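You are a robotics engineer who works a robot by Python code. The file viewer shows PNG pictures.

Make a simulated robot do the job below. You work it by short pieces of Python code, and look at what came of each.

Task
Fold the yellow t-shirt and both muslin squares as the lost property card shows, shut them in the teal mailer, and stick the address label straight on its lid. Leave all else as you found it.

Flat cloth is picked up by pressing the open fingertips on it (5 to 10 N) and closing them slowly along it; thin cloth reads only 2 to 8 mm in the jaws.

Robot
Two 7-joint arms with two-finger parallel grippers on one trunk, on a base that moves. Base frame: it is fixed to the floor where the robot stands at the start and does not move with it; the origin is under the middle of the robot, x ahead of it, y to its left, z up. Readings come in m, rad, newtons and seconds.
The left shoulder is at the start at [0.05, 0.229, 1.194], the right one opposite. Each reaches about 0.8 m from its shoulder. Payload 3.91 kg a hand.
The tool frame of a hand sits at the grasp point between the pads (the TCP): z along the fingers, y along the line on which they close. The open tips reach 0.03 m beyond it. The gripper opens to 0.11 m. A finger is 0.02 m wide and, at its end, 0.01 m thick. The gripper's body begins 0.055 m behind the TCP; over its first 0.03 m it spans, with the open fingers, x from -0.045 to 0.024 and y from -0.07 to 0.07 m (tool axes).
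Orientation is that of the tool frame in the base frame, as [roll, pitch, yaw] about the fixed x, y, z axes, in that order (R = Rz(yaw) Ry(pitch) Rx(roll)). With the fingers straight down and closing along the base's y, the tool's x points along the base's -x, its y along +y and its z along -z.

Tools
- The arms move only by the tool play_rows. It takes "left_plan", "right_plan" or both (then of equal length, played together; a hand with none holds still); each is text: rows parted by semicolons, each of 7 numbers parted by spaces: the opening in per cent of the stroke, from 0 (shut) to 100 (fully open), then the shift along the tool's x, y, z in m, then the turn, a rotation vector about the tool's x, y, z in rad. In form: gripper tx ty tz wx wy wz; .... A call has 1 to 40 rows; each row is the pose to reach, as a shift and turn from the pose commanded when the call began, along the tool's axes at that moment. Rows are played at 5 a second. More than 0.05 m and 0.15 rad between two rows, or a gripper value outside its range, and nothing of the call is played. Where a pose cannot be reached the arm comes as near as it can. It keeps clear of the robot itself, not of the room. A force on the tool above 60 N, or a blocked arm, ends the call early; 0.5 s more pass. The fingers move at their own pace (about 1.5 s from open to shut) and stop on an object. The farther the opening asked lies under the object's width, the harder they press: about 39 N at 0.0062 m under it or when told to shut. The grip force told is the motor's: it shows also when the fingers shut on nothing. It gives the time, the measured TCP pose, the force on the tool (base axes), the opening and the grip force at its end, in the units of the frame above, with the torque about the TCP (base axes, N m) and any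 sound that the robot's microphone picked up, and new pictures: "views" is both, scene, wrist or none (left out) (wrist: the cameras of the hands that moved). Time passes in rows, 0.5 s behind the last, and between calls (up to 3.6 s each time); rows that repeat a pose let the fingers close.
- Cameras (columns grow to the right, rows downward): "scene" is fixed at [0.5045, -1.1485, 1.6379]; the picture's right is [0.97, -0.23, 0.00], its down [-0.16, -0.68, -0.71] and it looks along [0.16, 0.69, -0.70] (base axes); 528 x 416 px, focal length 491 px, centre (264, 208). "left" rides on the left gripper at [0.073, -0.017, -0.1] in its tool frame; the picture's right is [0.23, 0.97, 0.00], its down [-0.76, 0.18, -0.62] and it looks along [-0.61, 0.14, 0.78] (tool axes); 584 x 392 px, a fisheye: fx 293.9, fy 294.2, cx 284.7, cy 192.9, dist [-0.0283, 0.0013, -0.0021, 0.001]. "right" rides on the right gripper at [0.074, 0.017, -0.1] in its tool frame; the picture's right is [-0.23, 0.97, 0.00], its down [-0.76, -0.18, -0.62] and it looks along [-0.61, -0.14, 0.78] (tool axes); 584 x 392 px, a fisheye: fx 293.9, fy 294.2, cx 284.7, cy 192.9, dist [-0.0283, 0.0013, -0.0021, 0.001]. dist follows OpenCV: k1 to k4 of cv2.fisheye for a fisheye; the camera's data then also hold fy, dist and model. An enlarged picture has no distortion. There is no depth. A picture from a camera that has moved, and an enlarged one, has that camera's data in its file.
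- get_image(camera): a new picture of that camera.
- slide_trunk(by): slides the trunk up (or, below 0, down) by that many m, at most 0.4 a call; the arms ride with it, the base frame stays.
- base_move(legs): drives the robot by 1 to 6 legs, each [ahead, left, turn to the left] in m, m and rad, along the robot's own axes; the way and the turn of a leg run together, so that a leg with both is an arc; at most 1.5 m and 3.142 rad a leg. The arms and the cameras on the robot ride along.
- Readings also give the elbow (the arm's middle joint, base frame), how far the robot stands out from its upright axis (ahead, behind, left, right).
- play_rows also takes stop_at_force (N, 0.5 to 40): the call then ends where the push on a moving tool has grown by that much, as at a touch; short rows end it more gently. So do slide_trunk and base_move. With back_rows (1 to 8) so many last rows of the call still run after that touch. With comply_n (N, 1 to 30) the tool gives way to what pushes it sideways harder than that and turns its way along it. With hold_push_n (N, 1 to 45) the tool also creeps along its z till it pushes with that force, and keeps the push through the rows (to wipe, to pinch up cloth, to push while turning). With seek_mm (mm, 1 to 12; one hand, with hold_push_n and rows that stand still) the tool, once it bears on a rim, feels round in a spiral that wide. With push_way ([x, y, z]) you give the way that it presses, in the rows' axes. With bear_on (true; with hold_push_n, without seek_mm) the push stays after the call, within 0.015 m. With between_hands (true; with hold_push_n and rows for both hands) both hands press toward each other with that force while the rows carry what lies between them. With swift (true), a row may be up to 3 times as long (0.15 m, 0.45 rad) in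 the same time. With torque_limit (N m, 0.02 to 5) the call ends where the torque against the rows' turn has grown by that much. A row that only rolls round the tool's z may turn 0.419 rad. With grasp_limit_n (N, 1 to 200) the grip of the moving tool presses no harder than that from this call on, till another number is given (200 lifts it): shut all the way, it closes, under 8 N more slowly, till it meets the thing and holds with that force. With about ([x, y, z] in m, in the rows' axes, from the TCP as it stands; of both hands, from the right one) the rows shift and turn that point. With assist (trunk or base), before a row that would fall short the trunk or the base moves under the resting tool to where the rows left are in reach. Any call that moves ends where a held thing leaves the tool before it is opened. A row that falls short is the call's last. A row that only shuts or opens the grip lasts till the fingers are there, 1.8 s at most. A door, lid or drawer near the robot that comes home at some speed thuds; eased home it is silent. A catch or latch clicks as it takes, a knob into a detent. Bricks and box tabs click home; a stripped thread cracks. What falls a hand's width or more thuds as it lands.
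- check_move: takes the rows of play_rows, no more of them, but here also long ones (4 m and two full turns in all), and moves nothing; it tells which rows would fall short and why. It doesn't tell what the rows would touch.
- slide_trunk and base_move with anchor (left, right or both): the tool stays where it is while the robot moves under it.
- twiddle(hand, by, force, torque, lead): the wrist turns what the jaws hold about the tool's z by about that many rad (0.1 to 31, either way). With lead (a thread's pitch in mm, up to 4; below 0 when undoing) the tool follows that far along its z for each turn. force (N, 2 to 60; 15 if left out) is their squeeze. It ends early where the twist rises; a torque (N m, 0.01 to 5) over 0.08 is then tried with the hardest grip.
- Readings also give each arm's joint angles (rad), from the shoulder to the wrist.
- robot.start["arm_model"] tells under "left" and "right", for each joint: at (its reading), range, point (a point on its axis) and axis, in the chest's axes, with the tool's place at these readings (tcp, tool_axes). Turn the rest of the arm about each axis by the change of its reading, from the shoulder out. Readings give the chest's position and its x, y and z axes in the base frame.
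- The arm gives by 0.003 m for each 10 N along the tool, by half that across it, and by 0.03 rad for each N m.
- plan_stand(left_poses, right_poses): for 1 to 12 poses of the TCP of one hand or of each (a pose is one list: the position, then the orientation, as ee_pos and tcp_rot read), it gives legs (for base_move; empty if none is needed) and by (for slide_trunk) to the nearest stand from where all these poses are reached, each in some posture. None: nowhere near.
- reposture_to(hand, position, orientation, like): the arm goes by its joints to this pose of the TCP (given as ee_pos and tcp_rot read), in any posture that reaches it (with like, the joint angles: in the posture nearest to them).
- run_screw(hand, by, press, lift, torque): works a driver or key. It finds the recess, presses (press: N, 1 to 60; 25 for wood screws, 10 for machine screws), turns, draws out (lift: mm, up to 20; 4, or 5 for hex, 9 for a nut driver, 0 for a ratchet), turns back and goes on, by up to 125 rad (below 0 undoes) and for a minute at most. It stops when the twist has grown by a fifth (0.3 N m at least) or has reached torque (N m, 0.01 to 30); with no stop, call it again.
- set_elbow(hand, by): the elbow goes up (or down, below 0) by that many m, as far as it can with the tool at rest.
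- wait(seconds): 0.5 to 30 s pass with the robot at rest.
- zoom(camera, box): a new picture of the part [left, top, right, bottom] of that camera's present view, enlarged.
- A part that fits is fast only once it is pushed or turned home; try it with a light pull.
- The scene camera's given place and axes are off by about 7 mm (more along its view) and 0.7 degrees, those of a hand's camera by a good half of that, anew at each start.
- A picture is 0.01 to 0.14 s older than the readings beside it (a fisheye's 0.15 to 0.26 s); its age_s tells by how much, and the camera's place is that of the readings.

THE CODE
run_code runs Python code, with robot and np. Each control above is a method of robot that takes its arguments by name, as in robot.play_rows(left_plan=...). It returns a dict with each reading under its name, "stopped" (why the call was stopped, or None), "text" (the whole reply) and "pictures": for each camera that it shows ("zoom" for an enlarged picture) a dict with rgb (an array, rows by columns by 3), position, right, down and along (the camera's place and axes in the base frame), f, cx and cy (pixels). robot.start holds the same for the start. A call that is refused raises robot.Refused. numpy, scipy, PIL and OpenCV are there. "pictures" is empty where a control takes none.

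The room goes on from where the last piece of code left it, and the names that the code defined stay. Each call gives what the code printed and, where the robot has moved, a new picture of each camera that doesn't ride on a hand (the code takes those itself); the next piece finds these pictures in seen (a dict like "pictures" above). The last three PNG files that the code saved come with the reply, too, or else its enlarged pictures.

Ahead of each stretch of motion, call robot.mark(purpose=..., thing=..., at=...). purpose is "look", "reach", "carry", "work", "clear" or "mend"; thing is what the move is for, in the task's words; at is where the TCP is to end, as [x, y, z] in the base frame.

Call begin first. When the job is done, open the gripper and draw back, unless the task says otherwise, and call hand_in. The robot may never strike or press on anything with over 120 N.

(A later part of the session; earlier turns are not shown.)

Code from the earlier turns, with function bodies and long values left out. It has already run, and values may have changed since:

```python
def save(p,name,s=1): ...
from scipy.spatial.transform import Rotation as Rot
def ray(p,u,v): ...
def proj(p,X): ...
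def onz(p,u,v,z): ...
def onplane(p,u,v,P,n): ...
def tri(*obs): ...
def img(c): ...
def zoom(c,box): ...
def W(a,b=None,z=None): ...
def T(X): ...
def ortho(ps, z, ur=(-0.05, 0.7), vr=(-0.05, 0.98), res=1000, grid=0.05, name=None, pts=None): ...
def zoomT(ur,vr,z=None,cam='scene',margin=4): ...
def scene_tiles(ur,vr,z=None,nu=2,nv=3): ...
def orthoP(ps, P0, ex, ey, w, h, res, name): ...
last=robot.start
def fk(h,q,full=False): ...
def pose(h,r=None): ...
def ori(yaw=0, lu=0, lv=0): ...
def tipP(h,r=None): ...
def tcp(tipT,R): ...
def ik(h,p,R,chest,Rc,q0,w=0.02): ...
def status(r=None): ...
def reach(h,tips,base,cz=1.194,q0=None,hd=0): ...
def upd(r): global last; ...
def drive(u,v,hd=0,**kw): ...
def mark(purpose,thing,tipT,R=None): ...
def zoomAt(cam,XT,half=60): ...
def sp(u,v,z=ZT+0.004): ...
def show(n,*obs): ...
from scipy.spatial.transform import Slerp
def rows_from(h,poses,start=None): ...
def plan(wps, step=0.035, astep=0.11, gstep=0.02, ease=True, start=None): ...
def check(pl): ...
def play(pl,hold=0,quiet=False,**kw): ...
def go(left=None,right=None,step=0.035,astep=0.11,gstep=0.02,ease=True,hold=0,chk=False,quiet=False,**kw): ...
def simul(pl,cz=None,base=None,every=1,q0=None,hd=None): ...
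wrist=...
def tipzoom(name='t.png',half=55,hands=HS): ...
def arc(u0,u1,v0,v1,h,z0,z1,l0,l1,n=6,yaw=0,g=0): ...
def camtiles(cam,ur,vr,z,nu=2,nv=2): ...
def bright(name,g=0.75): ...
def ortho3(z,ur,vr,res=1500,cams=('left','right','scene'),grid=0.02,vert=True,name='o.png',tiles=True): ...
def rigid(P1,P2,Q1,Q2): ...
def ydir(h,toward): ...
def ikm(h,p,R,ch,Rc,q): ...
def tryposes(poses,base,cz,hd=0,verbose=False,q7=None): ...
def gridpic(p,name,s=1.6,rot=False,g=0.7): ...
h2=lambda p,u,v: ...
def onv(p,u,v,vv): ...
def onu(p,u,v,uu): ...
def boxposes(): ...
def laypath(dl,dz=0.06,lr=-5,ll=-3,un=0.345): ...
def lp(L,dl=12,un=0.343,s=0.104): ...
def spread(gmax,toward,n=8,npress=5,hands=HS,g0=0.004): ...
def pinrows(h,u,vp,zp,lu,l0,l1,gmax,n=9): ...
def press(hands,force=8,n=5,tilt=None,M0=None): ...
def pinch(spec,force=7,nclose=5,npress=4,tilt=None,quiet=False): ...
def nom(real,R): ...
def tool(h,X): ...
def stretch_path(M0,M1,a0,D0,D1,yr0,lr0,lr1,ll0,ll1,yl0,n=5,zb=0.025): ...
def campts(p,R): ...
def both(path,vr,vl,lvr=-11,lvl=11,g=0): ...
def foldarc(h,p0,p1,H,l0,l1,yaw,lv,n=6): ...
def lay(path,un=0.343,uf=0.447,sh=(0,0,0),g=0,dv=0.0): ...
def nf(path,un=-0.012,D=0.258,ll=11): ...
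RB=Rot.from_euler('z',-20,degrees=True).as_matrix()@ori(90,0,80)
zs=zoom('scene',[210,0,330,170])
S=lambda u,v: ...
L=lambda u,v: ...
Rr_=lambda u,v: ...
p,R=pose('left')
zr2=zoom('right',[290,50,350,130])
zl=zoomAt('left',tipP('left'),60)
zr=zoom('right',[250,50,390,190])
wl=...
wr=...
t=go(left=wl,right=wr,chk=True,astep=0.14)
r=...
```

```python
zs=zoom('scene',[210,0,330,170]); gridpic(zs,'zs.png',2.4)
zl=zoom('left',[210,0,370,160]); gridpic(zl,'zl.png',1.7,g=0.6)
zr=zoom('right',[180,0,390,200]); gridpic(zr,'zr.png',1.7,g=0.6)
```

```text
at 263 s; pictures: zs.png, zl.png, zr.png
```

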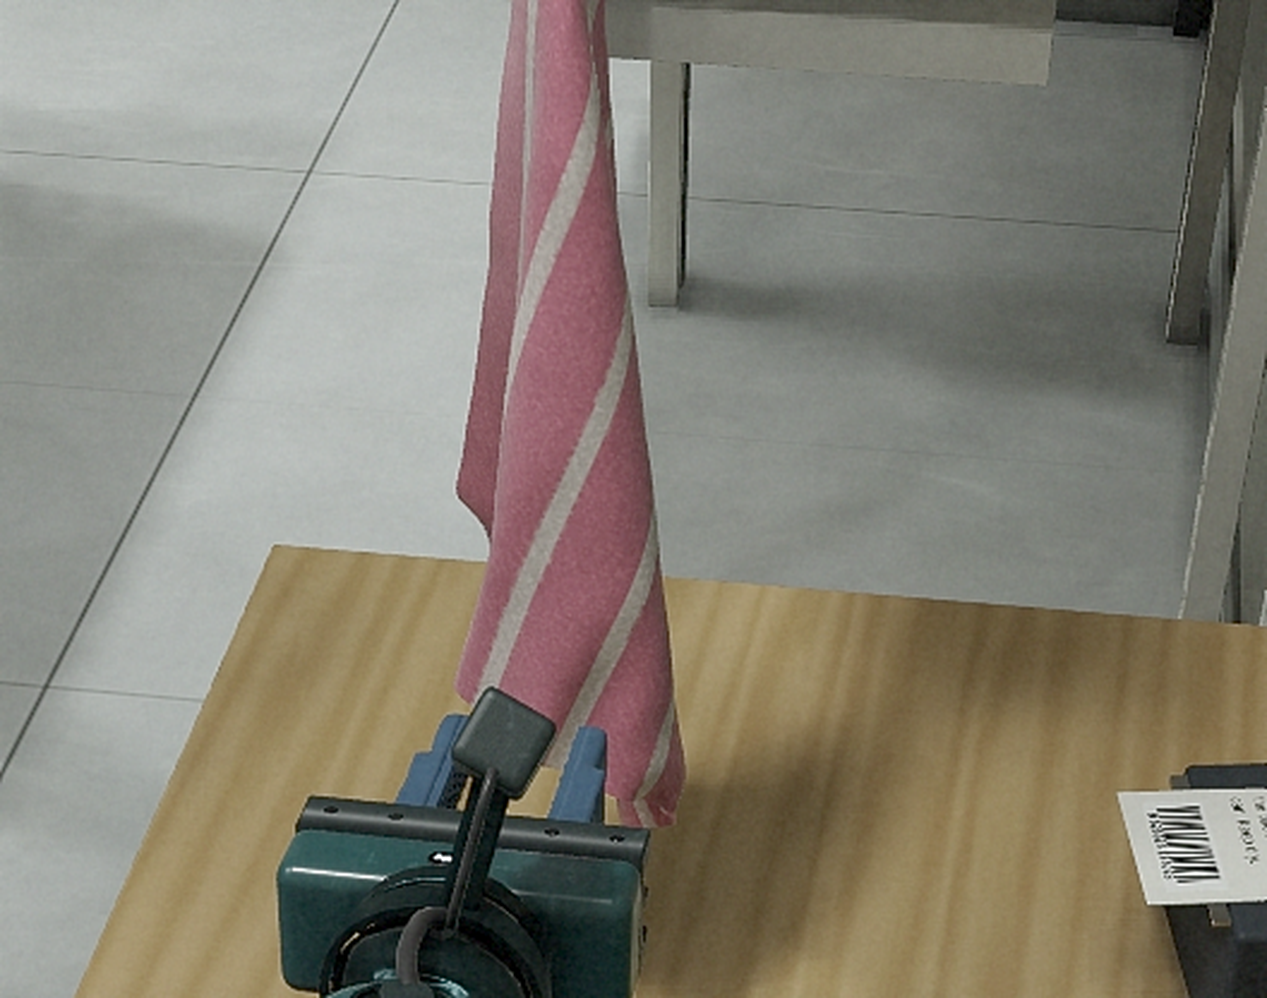

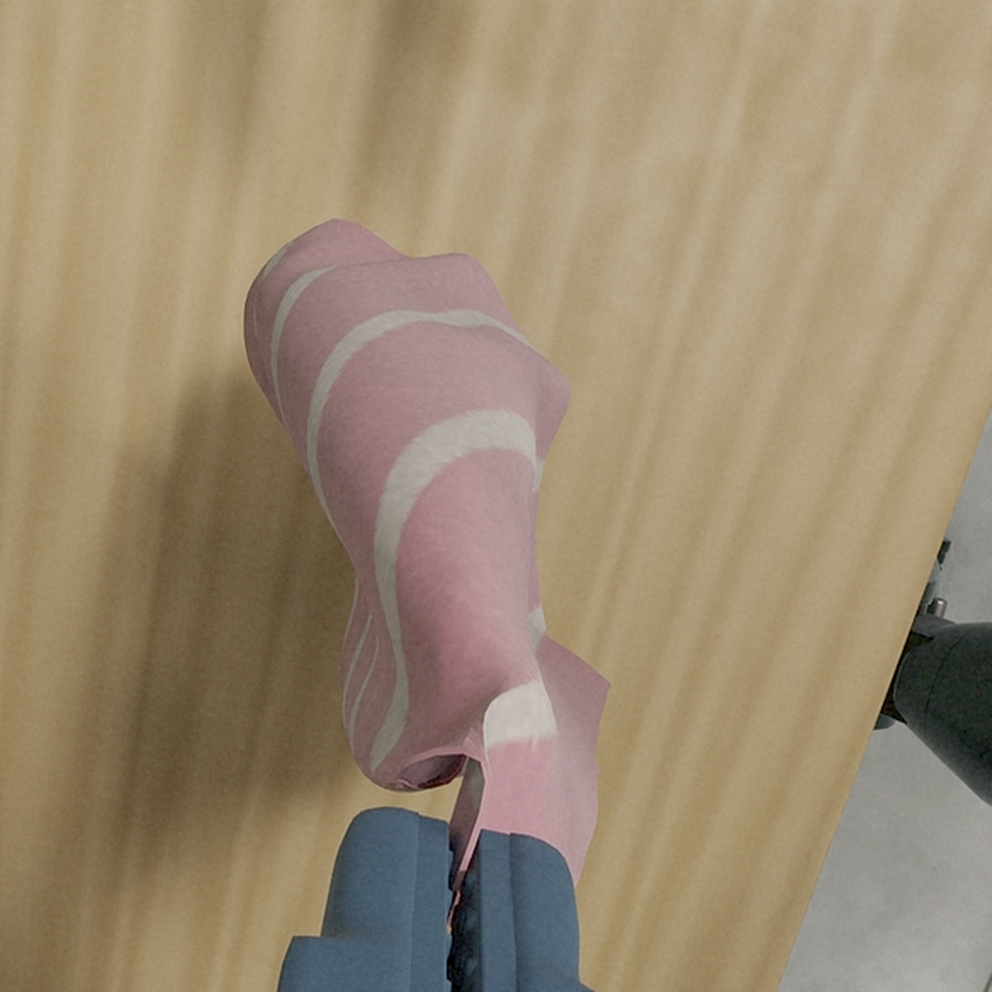

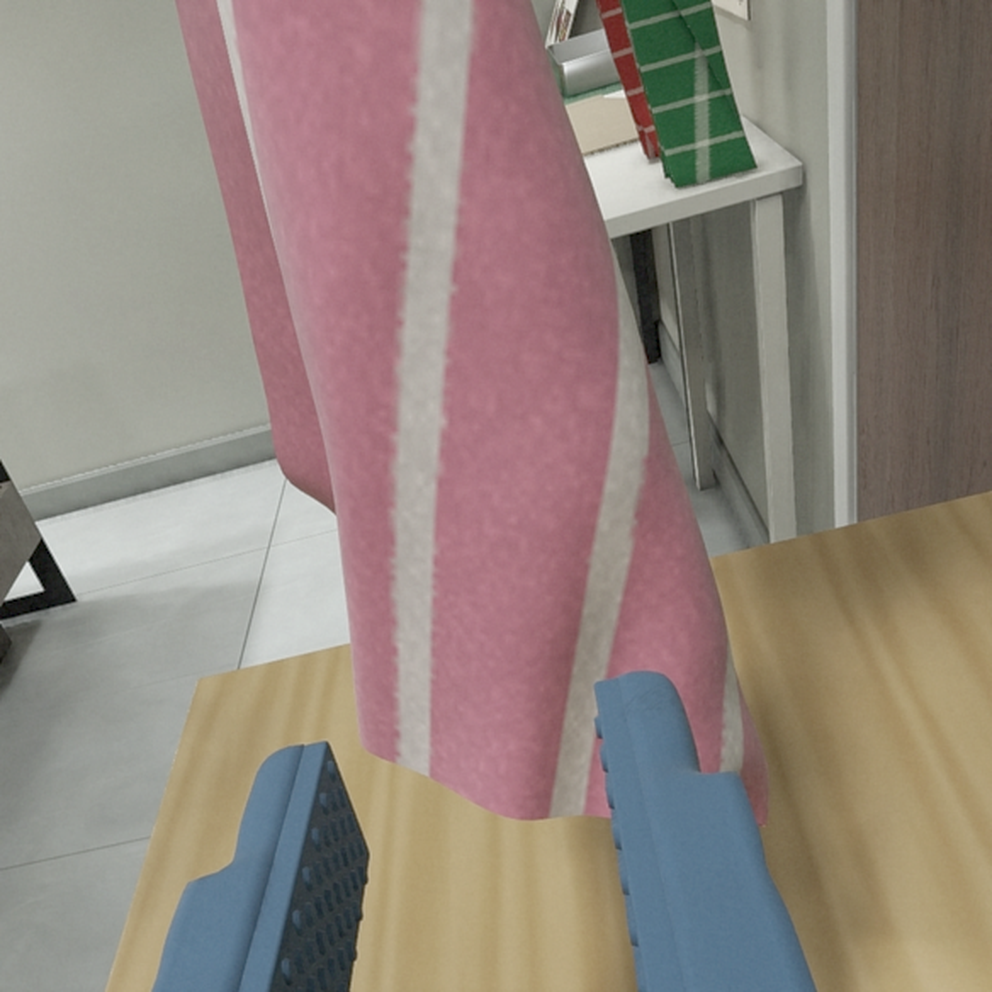

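```python
for R_ in (ori(30,-42,-22),ori(25,-42,-15),ori(20,-40,-10)):
    wl=[((0.225,0.585,1.305),R_,0)]
    t=go(left=wl,chk=True,astep=0.12)
    if 'short' not in t: break
if 'short' not in t:
    r=go(left=wl,astep=0.12)
```

```text
13 rows: every row is in reach
left joints allow a turn about the tool's z of: [1.571, -4.363]
left tip [0.2252 0.585  1.3052] z [ 0.65  0.34 -0.68] x [-0.58 -0.35 -0.74] gap 0.0018 grip 39.0 F [-0.2 -1.2 -0.3] 
    q [ 2.56  0.24 -1.8   1.73 -1.43  1.71 -1.31] elb [0.002 0.8   1.457]
right tip [0.2142 0.4401 1.0594] z [ 0.01  1.   -0.09] x [0.   0.09 1.  ] gap 0.0353 grip 0.0 F [2.3 0.5 5. ] 
    q [ 1.13  1.04 -1.41  1.8  -0.24  0.8  -1.7 ] elb [-0.014  0.031  1.133]
base [-0.2206  0.5157] -0.2 chest z 1.2043 t 269.8 stopped None
at 270 s; pictures: scene
```

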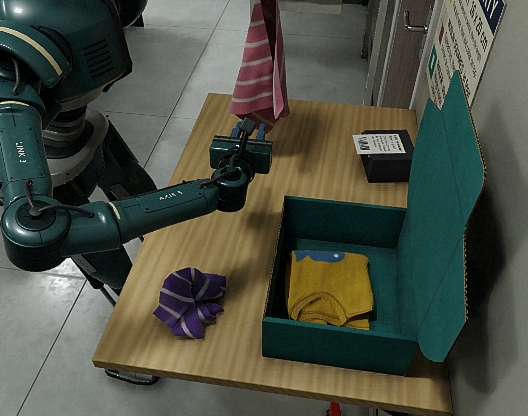

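```python
zs=zoom('scene',[210,0,330,170]); gridpic(zs,'zs.png',2.4)
zl=img('left'); gridpic(zl,'zl.png',2,g=0.6)
zr=zoom('right',[180,0,390,200]); gridpic(zr,'zr.png',1.7,g=0.6)
```

```text
at 273 s; pictures: zs.png, zl.png, zr.png
```

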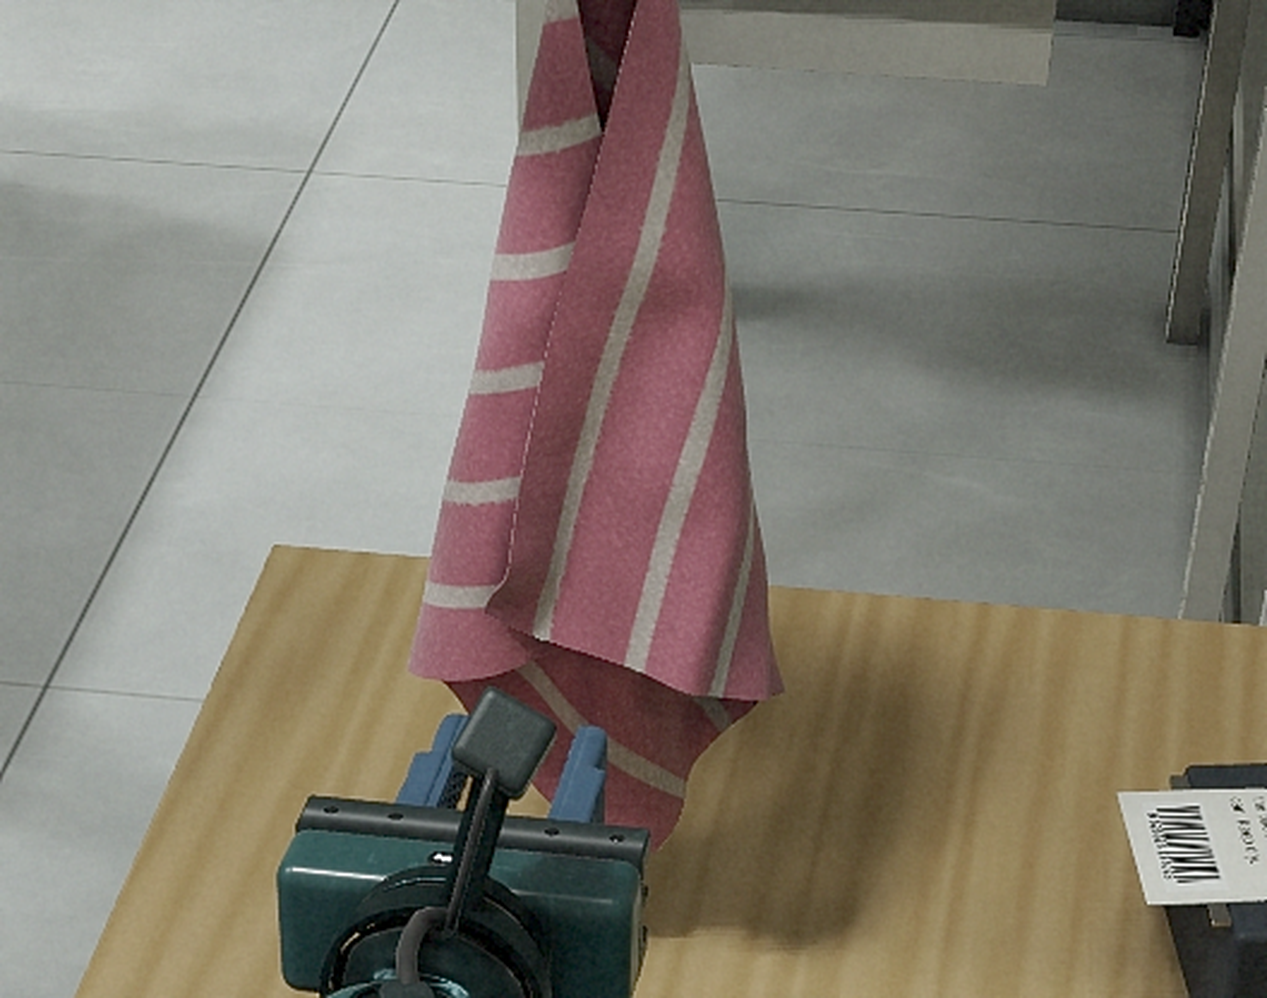

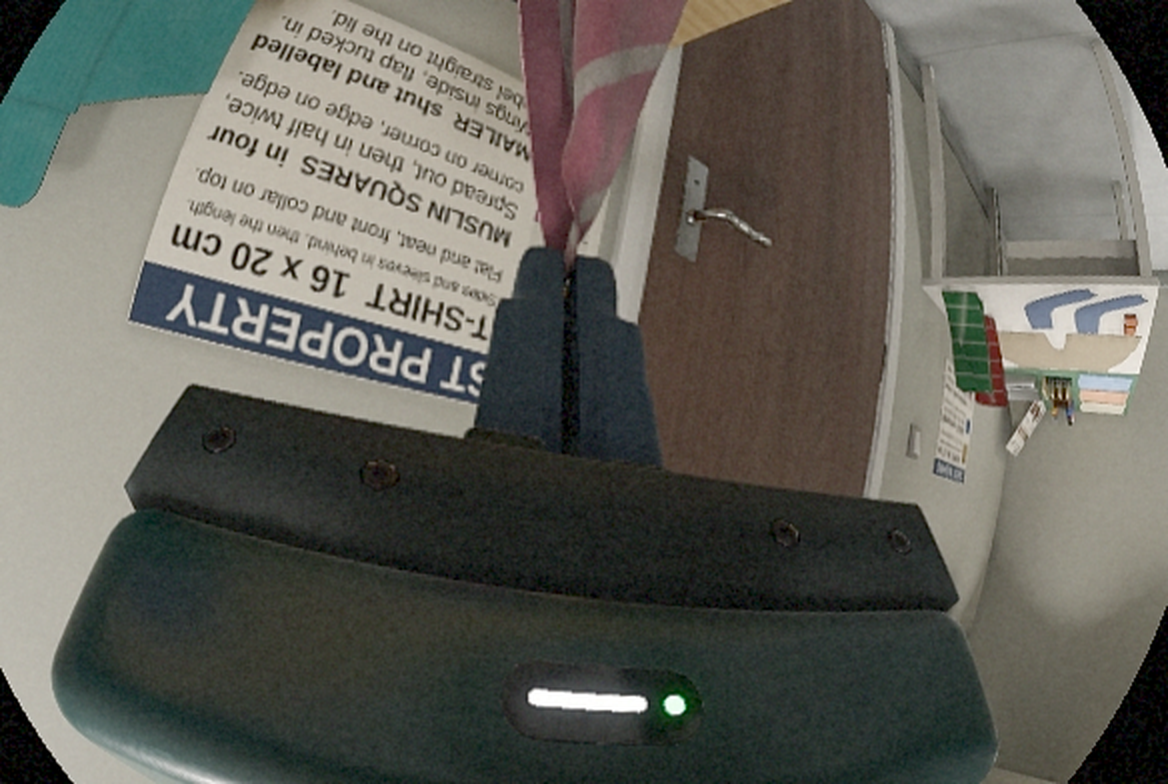

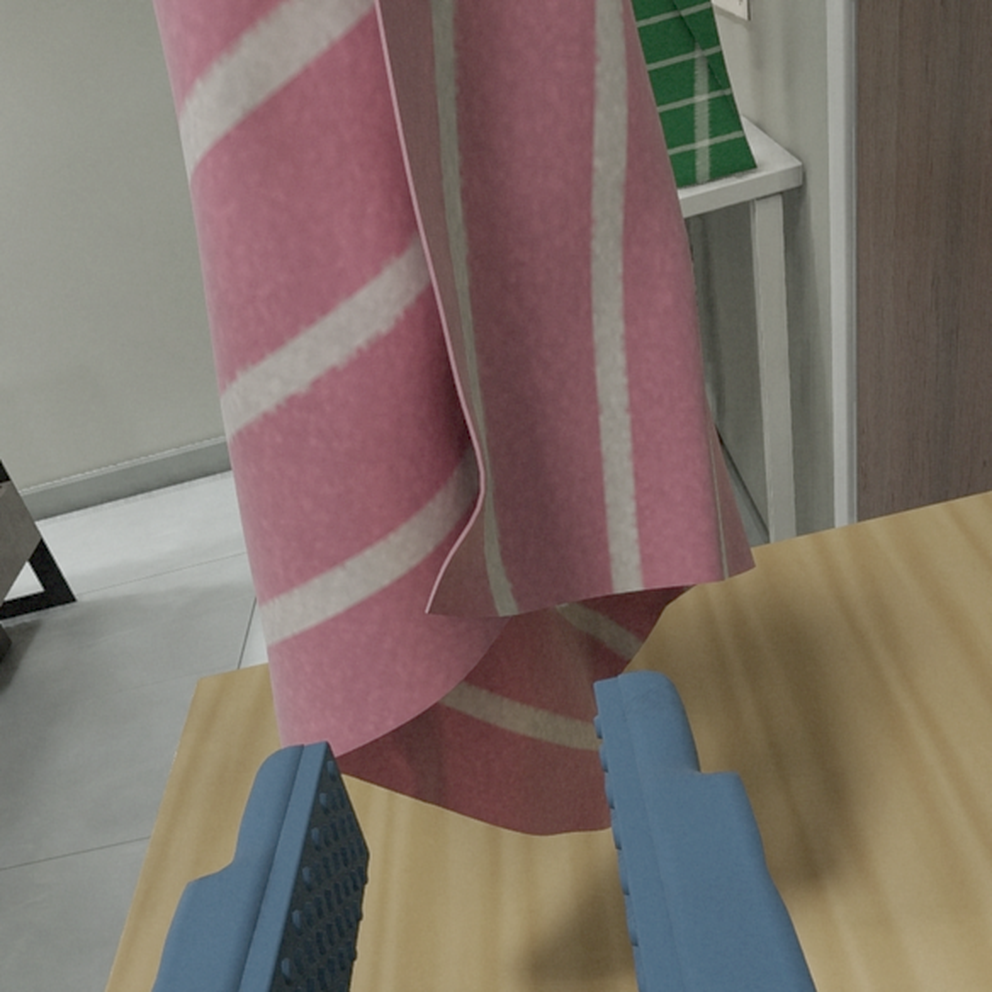

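```python
S=lambda u,v:(zs,u/2.4,v/2.4); Rr_=lambda u,v:(zr,u/1.7,v/1.7)
show('D',S(485,608),Rr_(428,612)); show('kink',S(508,575),Rr_(481,495)); show('s1',S(543,640),Rr_(507,615)); show('s2',S(635,668),Rr_(626,590))
p,R=pose('left'); c0=T(p+0.018*R[:,2]-0.008*R[:,0]); print(c0)
for vv in (0.50,0.52,0.54,0.56):
    X=onv(zr,428/1.7,612/1.7,vv); Y=onv(zs,485/2.4,608/2.4,vv); print(X,np.linalg.norm(X-c0).round(3),Y,np.linalg.norm(Y-c0).round(3))
zr0=zr
```

```text
D [0.1936 0.5298 1.0418] [0.0048, 0.0048]
kink [0.2117 0.4885 1.0809] [0.0069, 0.0069]
s1 [0.217  0.4929 1.0551] [0.0002, 0.0002]
s2 [0.2434 0.5163 1.0369] [0.0068, 0.0068]
[0.222  0.5837 1.3192]
[0.2029 0.5    1.0554] 0.277 [0.1946 0.5    1.0621] 0.272
[0.1998 0.52   1.0457] 0.282 [0.1908 0.52   1.0491] 0.279
[0.1967 0.54   1.036 ] 0.288 [0.187  0.54   1.0361] 0.289
[0.1936 0.56   1.0262] 0.295 [0.1832 0.56   1.0231] 0.3
at 273 s; pictures: none, as the robot has not moved
```

```python
RC=Rot.from_euler('z',-18,degrees=True).as_matrix()@ori(-90,0,-88)
r=go(right=[((0.190,0.485,1.052),RC,0.04)],step=0.02,quiet=True)
zr=zoom('right',[200,20,380,200]); gridpic(zr,'zr.png',1.7,g=0.6)
```

```text
at 278 s; pictures: scene, zr.png
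```

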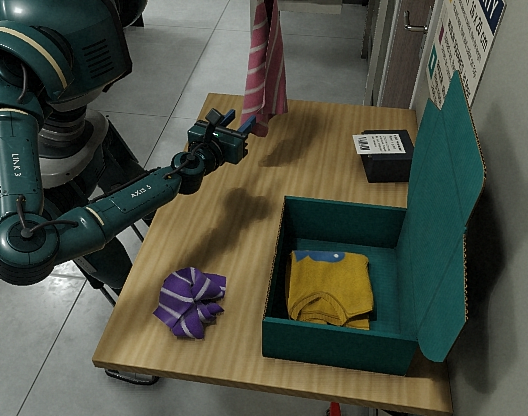

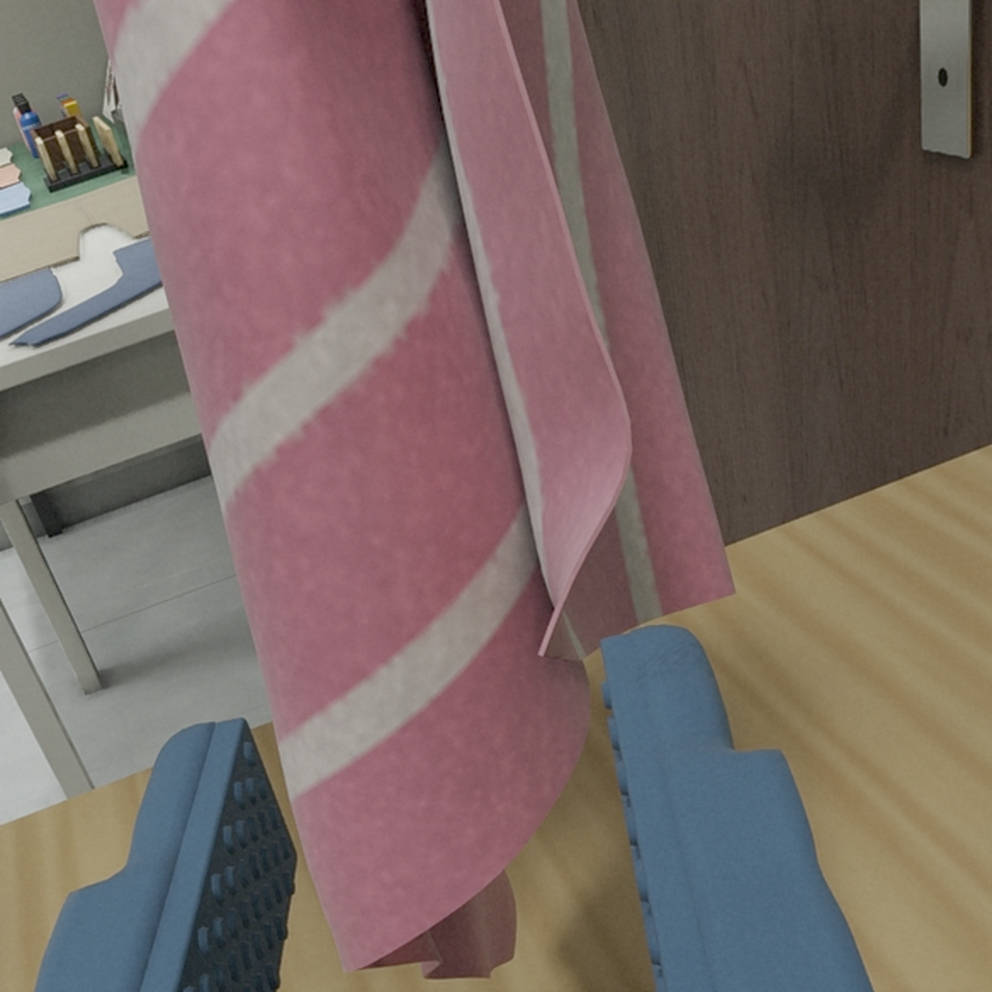

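```python
zr1=zr
zr=zoom('right',[200,20,380,200]); gridpic(zr,'zr.png',1.7,g=0.6)
zs=zoom('scene',[220,60,310,150]); gridpic(zs,'zs.png',2.4)
show('D',(zr0,428/1.7,612/1.7),(zr1,541/1.7,655/1.7)); show('kink',(zr0,481/1.7,495/1.7),(zr1,630/1.7,455/1.7)); show('s1',(zr0,507/1.7,615/1.7),(zr1,582/1.7,658/1.7)); show('s2',(zr0,626/1.7,590/1.7),(zr1,648/1.7,620/1.7))
```

```text
D [0.2036 0.494  1.057 ] [0.0012, 0.0012]
kink [0.2176 0.4929 1.0756] [0.0007, 0.0007]
s1 [0.2151 0.5171 1.0417] [0.001, 0.001]
s2 [0.2405 0.5599 1.0197] [0.0007, 0.0007]
at 280 s; pictures: zr.png, zs.png
```

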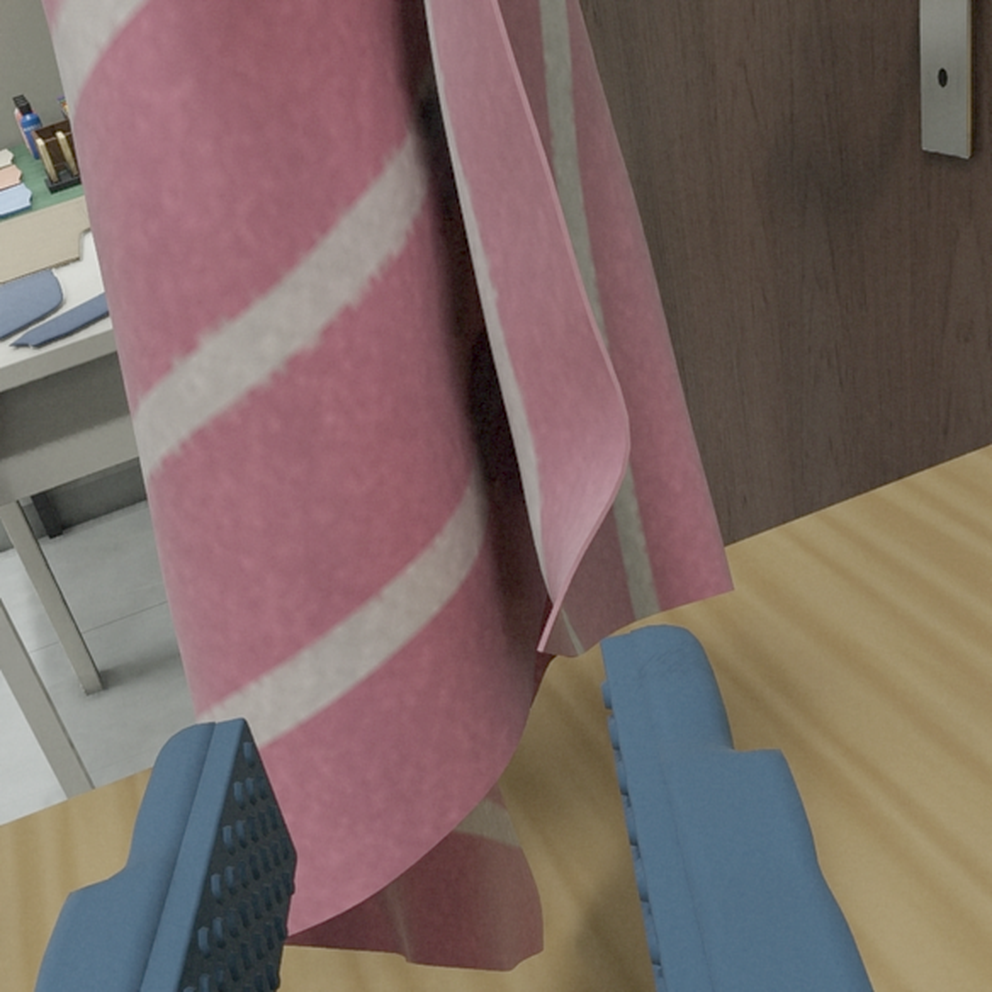

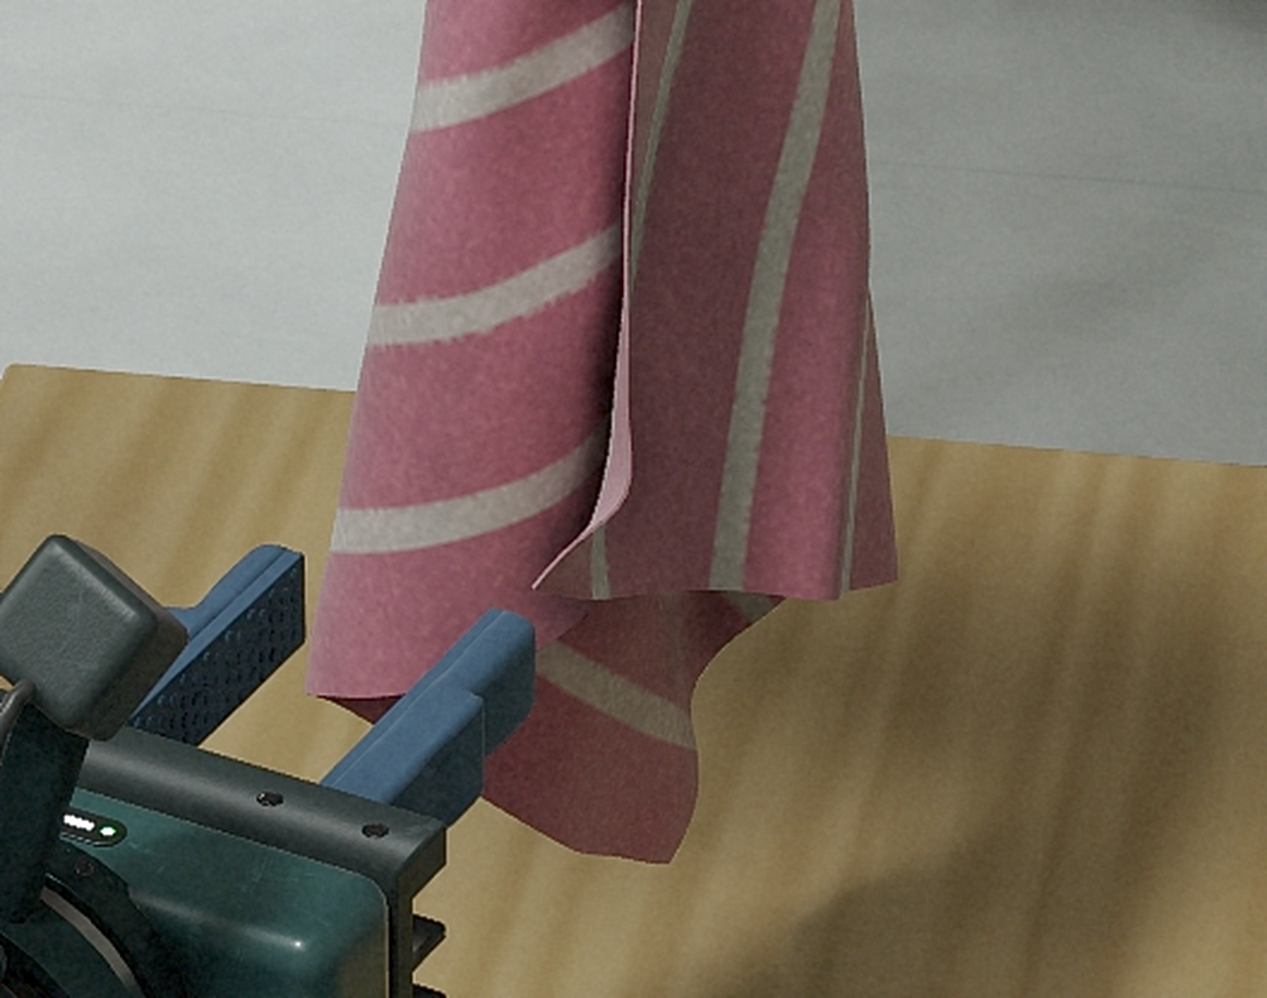

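```python
S=lambda u,v:(zs,u/2.4,v/2.4); Rr_=lambda u,v:(zr,u/1.7,v/1.7)
p,R=pose('right'); g=last['right_finger_gap']
tf=p+0.039*R[:,2]+0.007*R[:,0]+g/2*R[:,1]; tn=p+0.039*R[:,2]+0.007*R[:,0]-g/2*R[:,1]
print(T(tf),T(tn)); print(proj(zs,tf)*2.4,proj(zs,tn)*2.4,proj(zr,tf)*1.7,proj(zr,tn)*1.7)
ds=((proj(zs,tf)+proj(zs,tn))*2.4-np.array([497+303,610+555]))/2; dr=((proj(zr,tf)+proj(zr,tn))*1.7-np.array([603+244,640+718]))/2; print(ds,dr)
for n,a,b in (('D',(533,588),(539,650)),('kink',(630,478),(629,445)),('s1',(601,598),(580,655)),('s2',(727,589),(646,617))):
    show(n,S(*(np.array(a)+ds)),Rr_(*(np.array(b)+dr)))
```

```text
[0.2108 0.4873 1.0591] [0.1741 0.4991 1.0594]
[481.3865 539.047 ] [302.875  488.8564] [615.768  627.8275] [283.0537 699.0511]
[ -7.8693 -68.5483] [ 25.9108 -15.5607]
D [0.214  0.5192 1.0436] [0.0001, 0.0001]
kink [0.2327 0.5252 1.0649] [0.0011, 0.0011]
s1 [0.2249 0.5362 1.0313] [0.0001, 0.0001]
s2 [0.2468 0.5637 1.0181] [0.0005, 0.0005]
at 280 s; pictures: none, as the robot has not moved
```

```python
RC=Rot.from_euler('z',-28,degrees=True).as_matrix()@ori(-90,0,-85)
r=go(right=[((0.208,0.505,1.047),RC,0.034),((0.226,0.531,1.044),RC,0.03)],step=0.018,quiet=True)
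zr=zoomAt('right',tipP('right'),60); gridpic(zr,'zr.png',1.5,g=0.6)
zs=zoom('scene',[235,75,305,135]); gridpic(zs,'zs.png',2)
```

```text
at 282 s; pictures: scene, zr.png, zs.png
```

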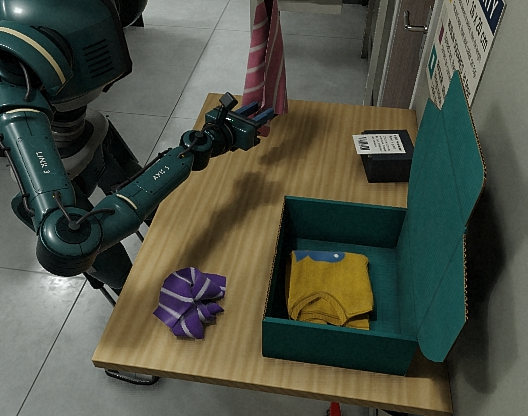

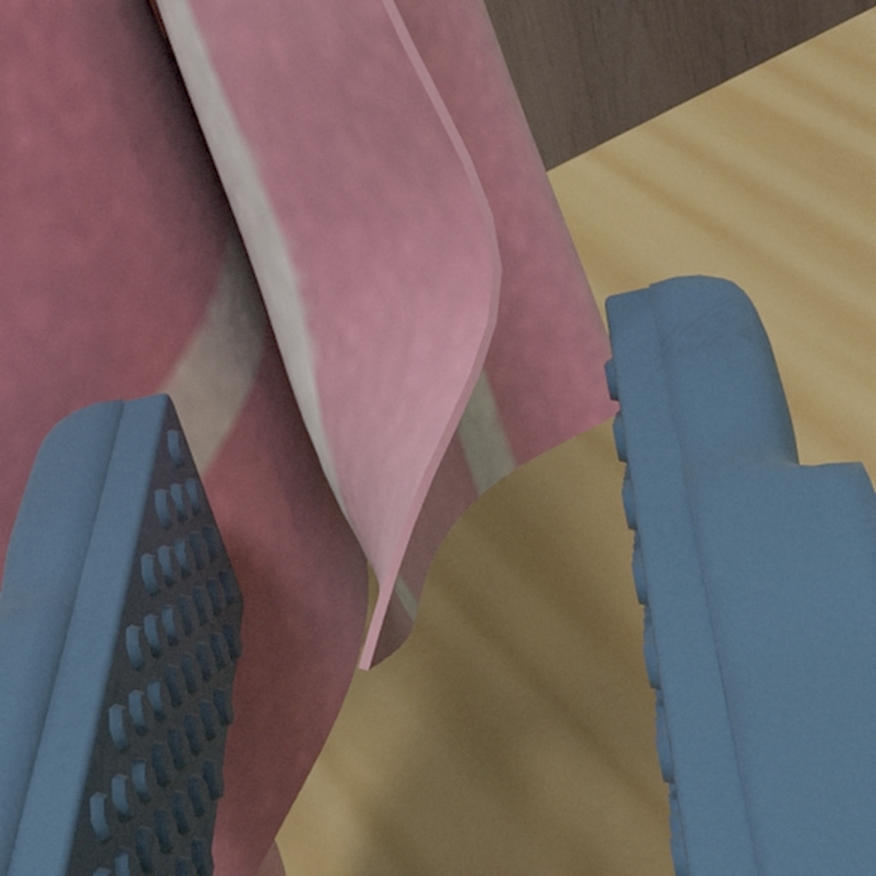

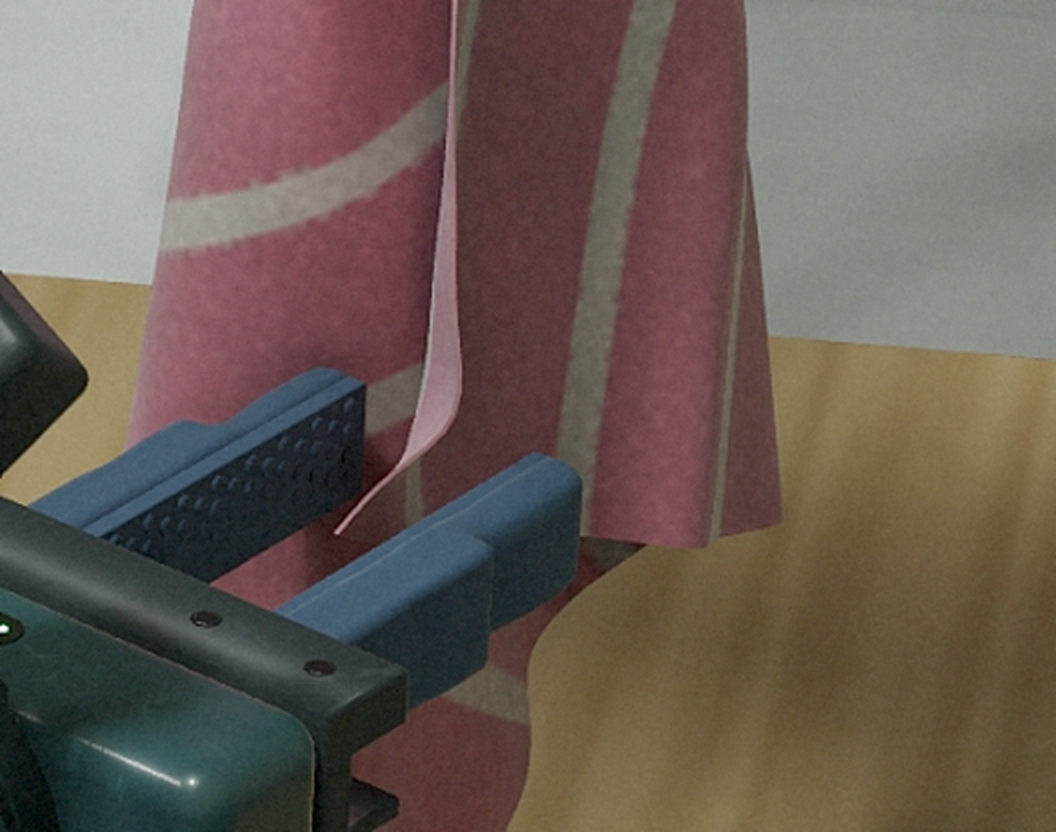

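```python
r=go(right=[((0.226,0.531,1.044),RC,0.0)],gstep=0.04,hold=1,quiet=True); print(r['right_finger_gap'],r['right_grip_force'])
pL,pR=tipP('left'),tipP('right'); Rl0,Rr0=pose('left')[1],pose('right')[1]
def swing(pL,pR,M1,D1,Rl0,Rl1,Rr0,Rr1,zb=0.03,n=5,dip=0.008):
    dd=pL-pR; D0=np.linalg.norm(dd); d0=dd/D0; d1=np.array([0,1.,0]); ax=np.cross(d0,d1); an=np.arcsin(np.linalg.norm(ax)) if d0@d1>0 else np.pi-np.arcsin(np.linalg.norm(ax)); ax/=np.linalg.norm(ax)
    sl=Slerp([0,1],Rot.from_matrix([Rl0,Rl1])); sr=Slerp([0,1],Rot.from_matrix([Rr0,Rr1])); wl=[];wr=[]; M0_=(pL+pR)/2
    for i in range(1,n+1):
        s=i/n; d=Rot.from_rotvec(ax*an*s).apply(d0); D=D0+(D1-D0)*s-dip*np.sin(np.pi*s); M=M0_+(np.array(M1)-M0_)*s+[0,0,zb*np.sin(np.pi*s)]
        wl.append((M+d*D/2,sl(s).as_matrix(),0)); wr.append((M-d*D/2,sr(s).as_matrix(),0))
    return wl,wr
for y in (-55,-45,-35):
    wl,wr=swing(pL,pR,(0.06,0.59,1.15),0.257,Rl0,ori(y,0,20),Rr0,ori(-90,0,-11),zb=0.04)
    t=go(left=wl,right=wr,chk=True)
    if 'short' not in t: break
print(y); simul(plan({'left':wl,'right':wr}),every=5)
```

```text
0.0018 38.5
17 rows: every row is in reach
-55
left 0 [0.22  0.591 1.307] err 0.000 0.00 [ 2.56  0.28 -1.79  1.76 -1.42  1.7  -1.35] elb [-0.    0.81  1.46]
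left 5 [0.169 0.648 1.302] err 0.000 0.00 [ 2.53  0.7  -1.62  2.01 -1.27  1.62 -1.85] elb [-0.03  0.93  1.41]
left 10 [0.116 0.692 1.25 ] err 0.000 0.00 [ 2.4   1.05 -1.53  2.16 -1.04  1.58 -2.39] elb [-0.05  1.    1.33]
left 15 [0.065 0.717 1.16 ] err 0.000 0.00 [ 2.19  1.29 -1.58  2.31 -0.9   1.55 -2.93] elb [-0.08  1.04  1.27]
left 16 [0.06  0.718 1.15 ] err 0.000 0.00 [ 2.17  1.3  -1.59  2.32 -0.9   1.55 -2.98] elb [-0.08  1.04  1.26]
right 0 [0.221 0.527 1.049] err 0.000 0.00 [ 1.07  0.91 -1.47  2.16 -0.11 -0.16 -1.88] elb [0.01 0.06 1.11]
right 5 [0.17  0.489 1.101] err 0.000 0.00 [ 2.38  0.81 -2.46  2.34  0.44 -0.02 -1.84] elb [-0.01  0.07  1.35]
right 10 [0.116 0.466 1.136] err 0.000 0.00 [ 2.82  0.61 -2.52  2.31 -0.4   0.49 -0.73] elb [-0.07  0.12  1.45]
right 15 [0.065 0.461 1.15 ] err 0.000 0.00 [ 2.93  0.37 -2.37  2.21 -0.32  0.89 -0.66] elb [-0.1   0.19  1.49]
right 16 [0.06  0.461 1.15 ] err 0.000 0.00 [ 2.93  0.35 -2.35  2.2  -0.32  0.92 -0.65] elb [-0.1   0.2   1.49]
at 283 s; pictures: scene
```

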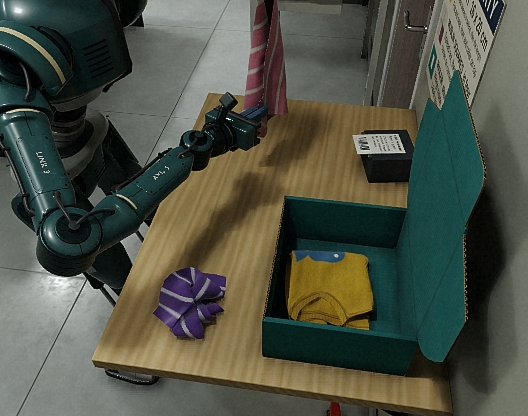

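```python
wl,wr=swing(pL,pR,(0.12,0.59,1.14),0.257,Rl0,ori(-35,0,20),Rr0,ori(-90,0,-11),zb=0.045)
t=go(left=wl,right=wr,chk=True)
if 'short' not in t:
    mark('mend','pink muslin square: spread out again',(-0.046,0.718,1.14),wl[-1][1])
    r=go(left=wl,right=wr,quiet=True)
    if not r['stopped']:
        r=drive(-0.386,0.5157); status()
        zs=zoom('scene',[90,0,270,190]); gridpic(zs,'zs.png',2)
        wrist('w.png',1.5,rot=False); bright('w.png')
    else: status()
```

```text
15 rows: every row is in reach
left tip [-0.0453  0.72    1.1404] z [ 0.   -0.34 -0.94] x [-0.82  0.54 -0.2 ] gap 0.0018 grip 38.7 F [ 1.2 -0.7  0.2] 
    q [ 2.11  1.2  -1.66  2.14 -0.99  1.5  -2.75] elb [-0.22   1.027  1.271]
right tip [-0.0449  0.4628  1.1402] z [ 0.    0.19 -0.98] x [-0.    0.98  0.19] gap 0.0018 grip 39.6 F [0.3 0.4 0.6] 
    q [ 2.66  0.41 -2.26  2.04 -0.58  1.01 -0.55] elb [-0.192  0.179  1.457]
base [-0.3879  0.5167] -0.2 chest z 1.2049 t 290.7 stopped None
at 292 s; pictures: scene, zs.png, w.png
```

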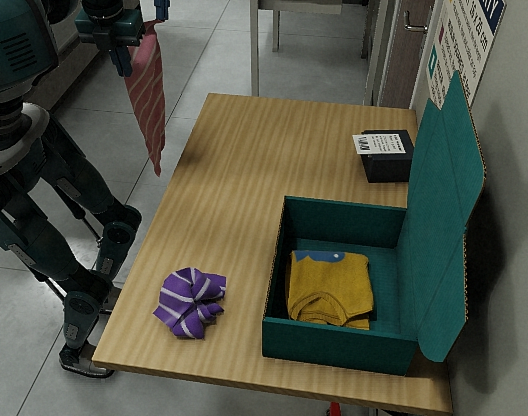

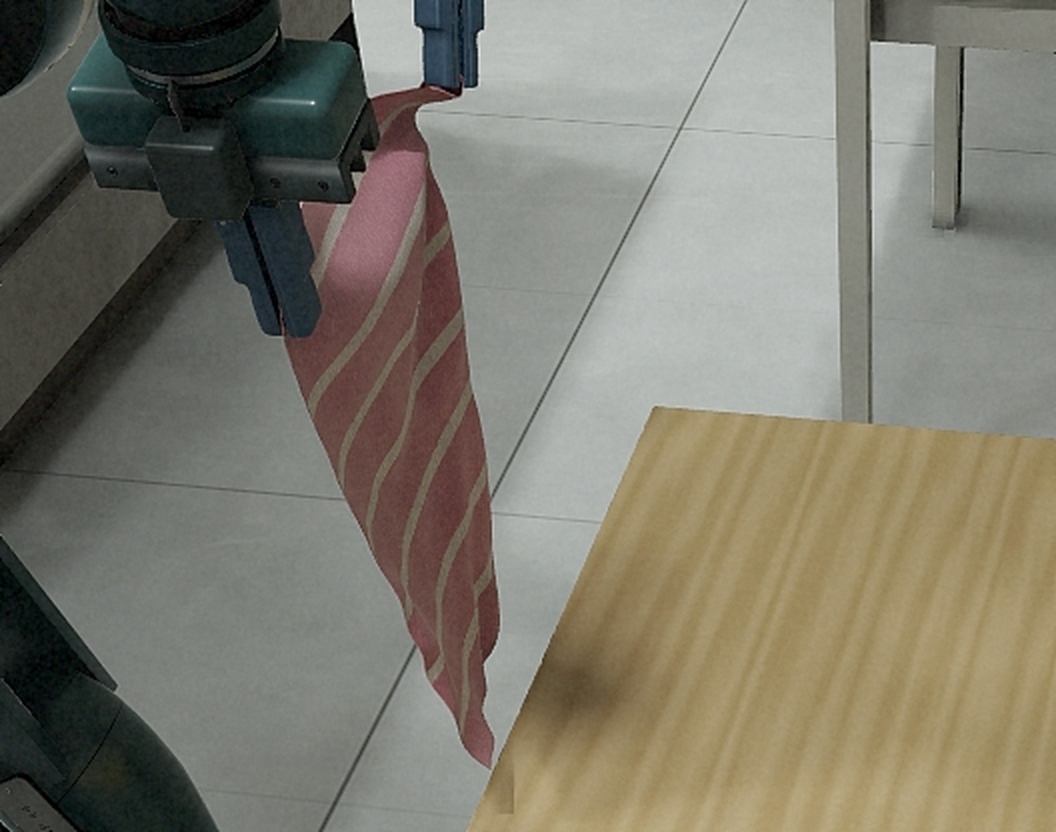

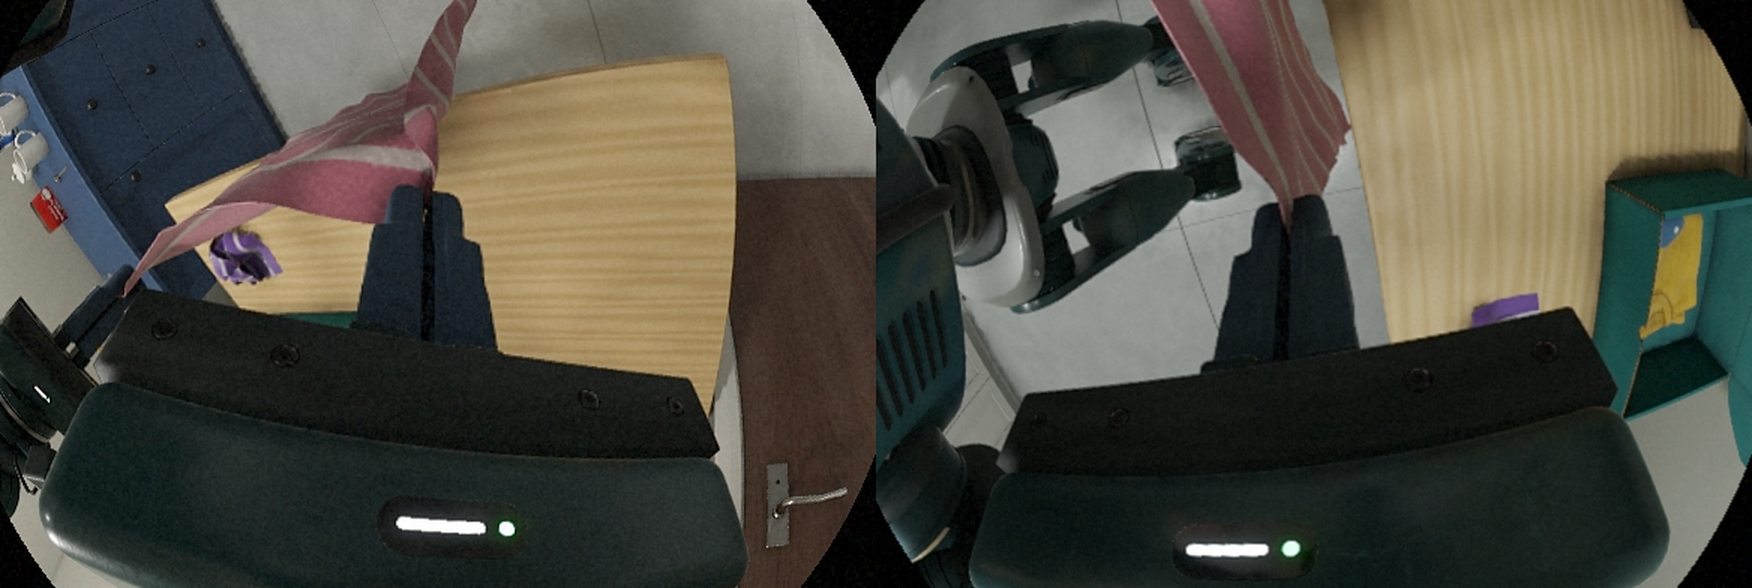

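```python
path=[(-0.045,1.095,0),(0.004,1.05,0),(0.084,0.975,0),(0.164,0.905,0),(0.232,0.862,-2)]
ys=[-32,-26,-18,-8,2]
wr=[((u,0.461,z),ori(-90,lu,-11),0) for u,z,lu in path]
wl=[((u+0.003*i/4,0.724,z-0.004),ori(y,lu,20-i*1.5),0) for i,((u,z,lu),y) in enumerate(zip(path,ys))]
t=go(left=wl,right=wr,chk=True,step=0.03)
if 'short' not in t:
    mark('work','pink muslin square: spread out flat',wl[-1][0],wl[-1][1])
    r=go(left=wl,right=wr,step=0.03)
    zs=zoom('scene',[140,90,310,220]); gridpic(zs,'zs.png',2)
    wrist('w.png',1.5,rot=False); bright('w.png')
    ortho3(0.834,(-0.06,0.28),(0.42,0.76),res=1700,vert=False)
```

```text
16 rows: every row is in reach
left joints allow a turn about the tool's z of: [0.175, -5.934]
right joints allow a turn about the tool's z of: [4.189, -1.92]
left tip [0.2355 0.7245 0.8577] z [ 0.03 -0.25 -0.97] x [-1.   -0.04 -0.02] gap 0.0018 grip 39.3 F [ 0.7 -0.6  0.3] 
    q [ 1.44  0.42 -1.84  0.76 -1.17  1.15 -2.85] elb [-0.049  0.855  1.161]
right tip [0.2312 0.4611 0.8617] z [ 0.03  0.19 -0.98] x [-0.    0.98  0.19] gap 0.0018 grip 39.3 F [0.2 0.3 0.7] 
    q [ 1.52  0.05 -2.11  0.66 -1.    1.08 -1.1 ] elb [-0.028  0.289  1.178]
base [-0.3885  0.5167] -0.2 chest z 1.205 t 298.6 stopped None
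at 299 s; pictures: scene, zs.png, w.png, o.png
```

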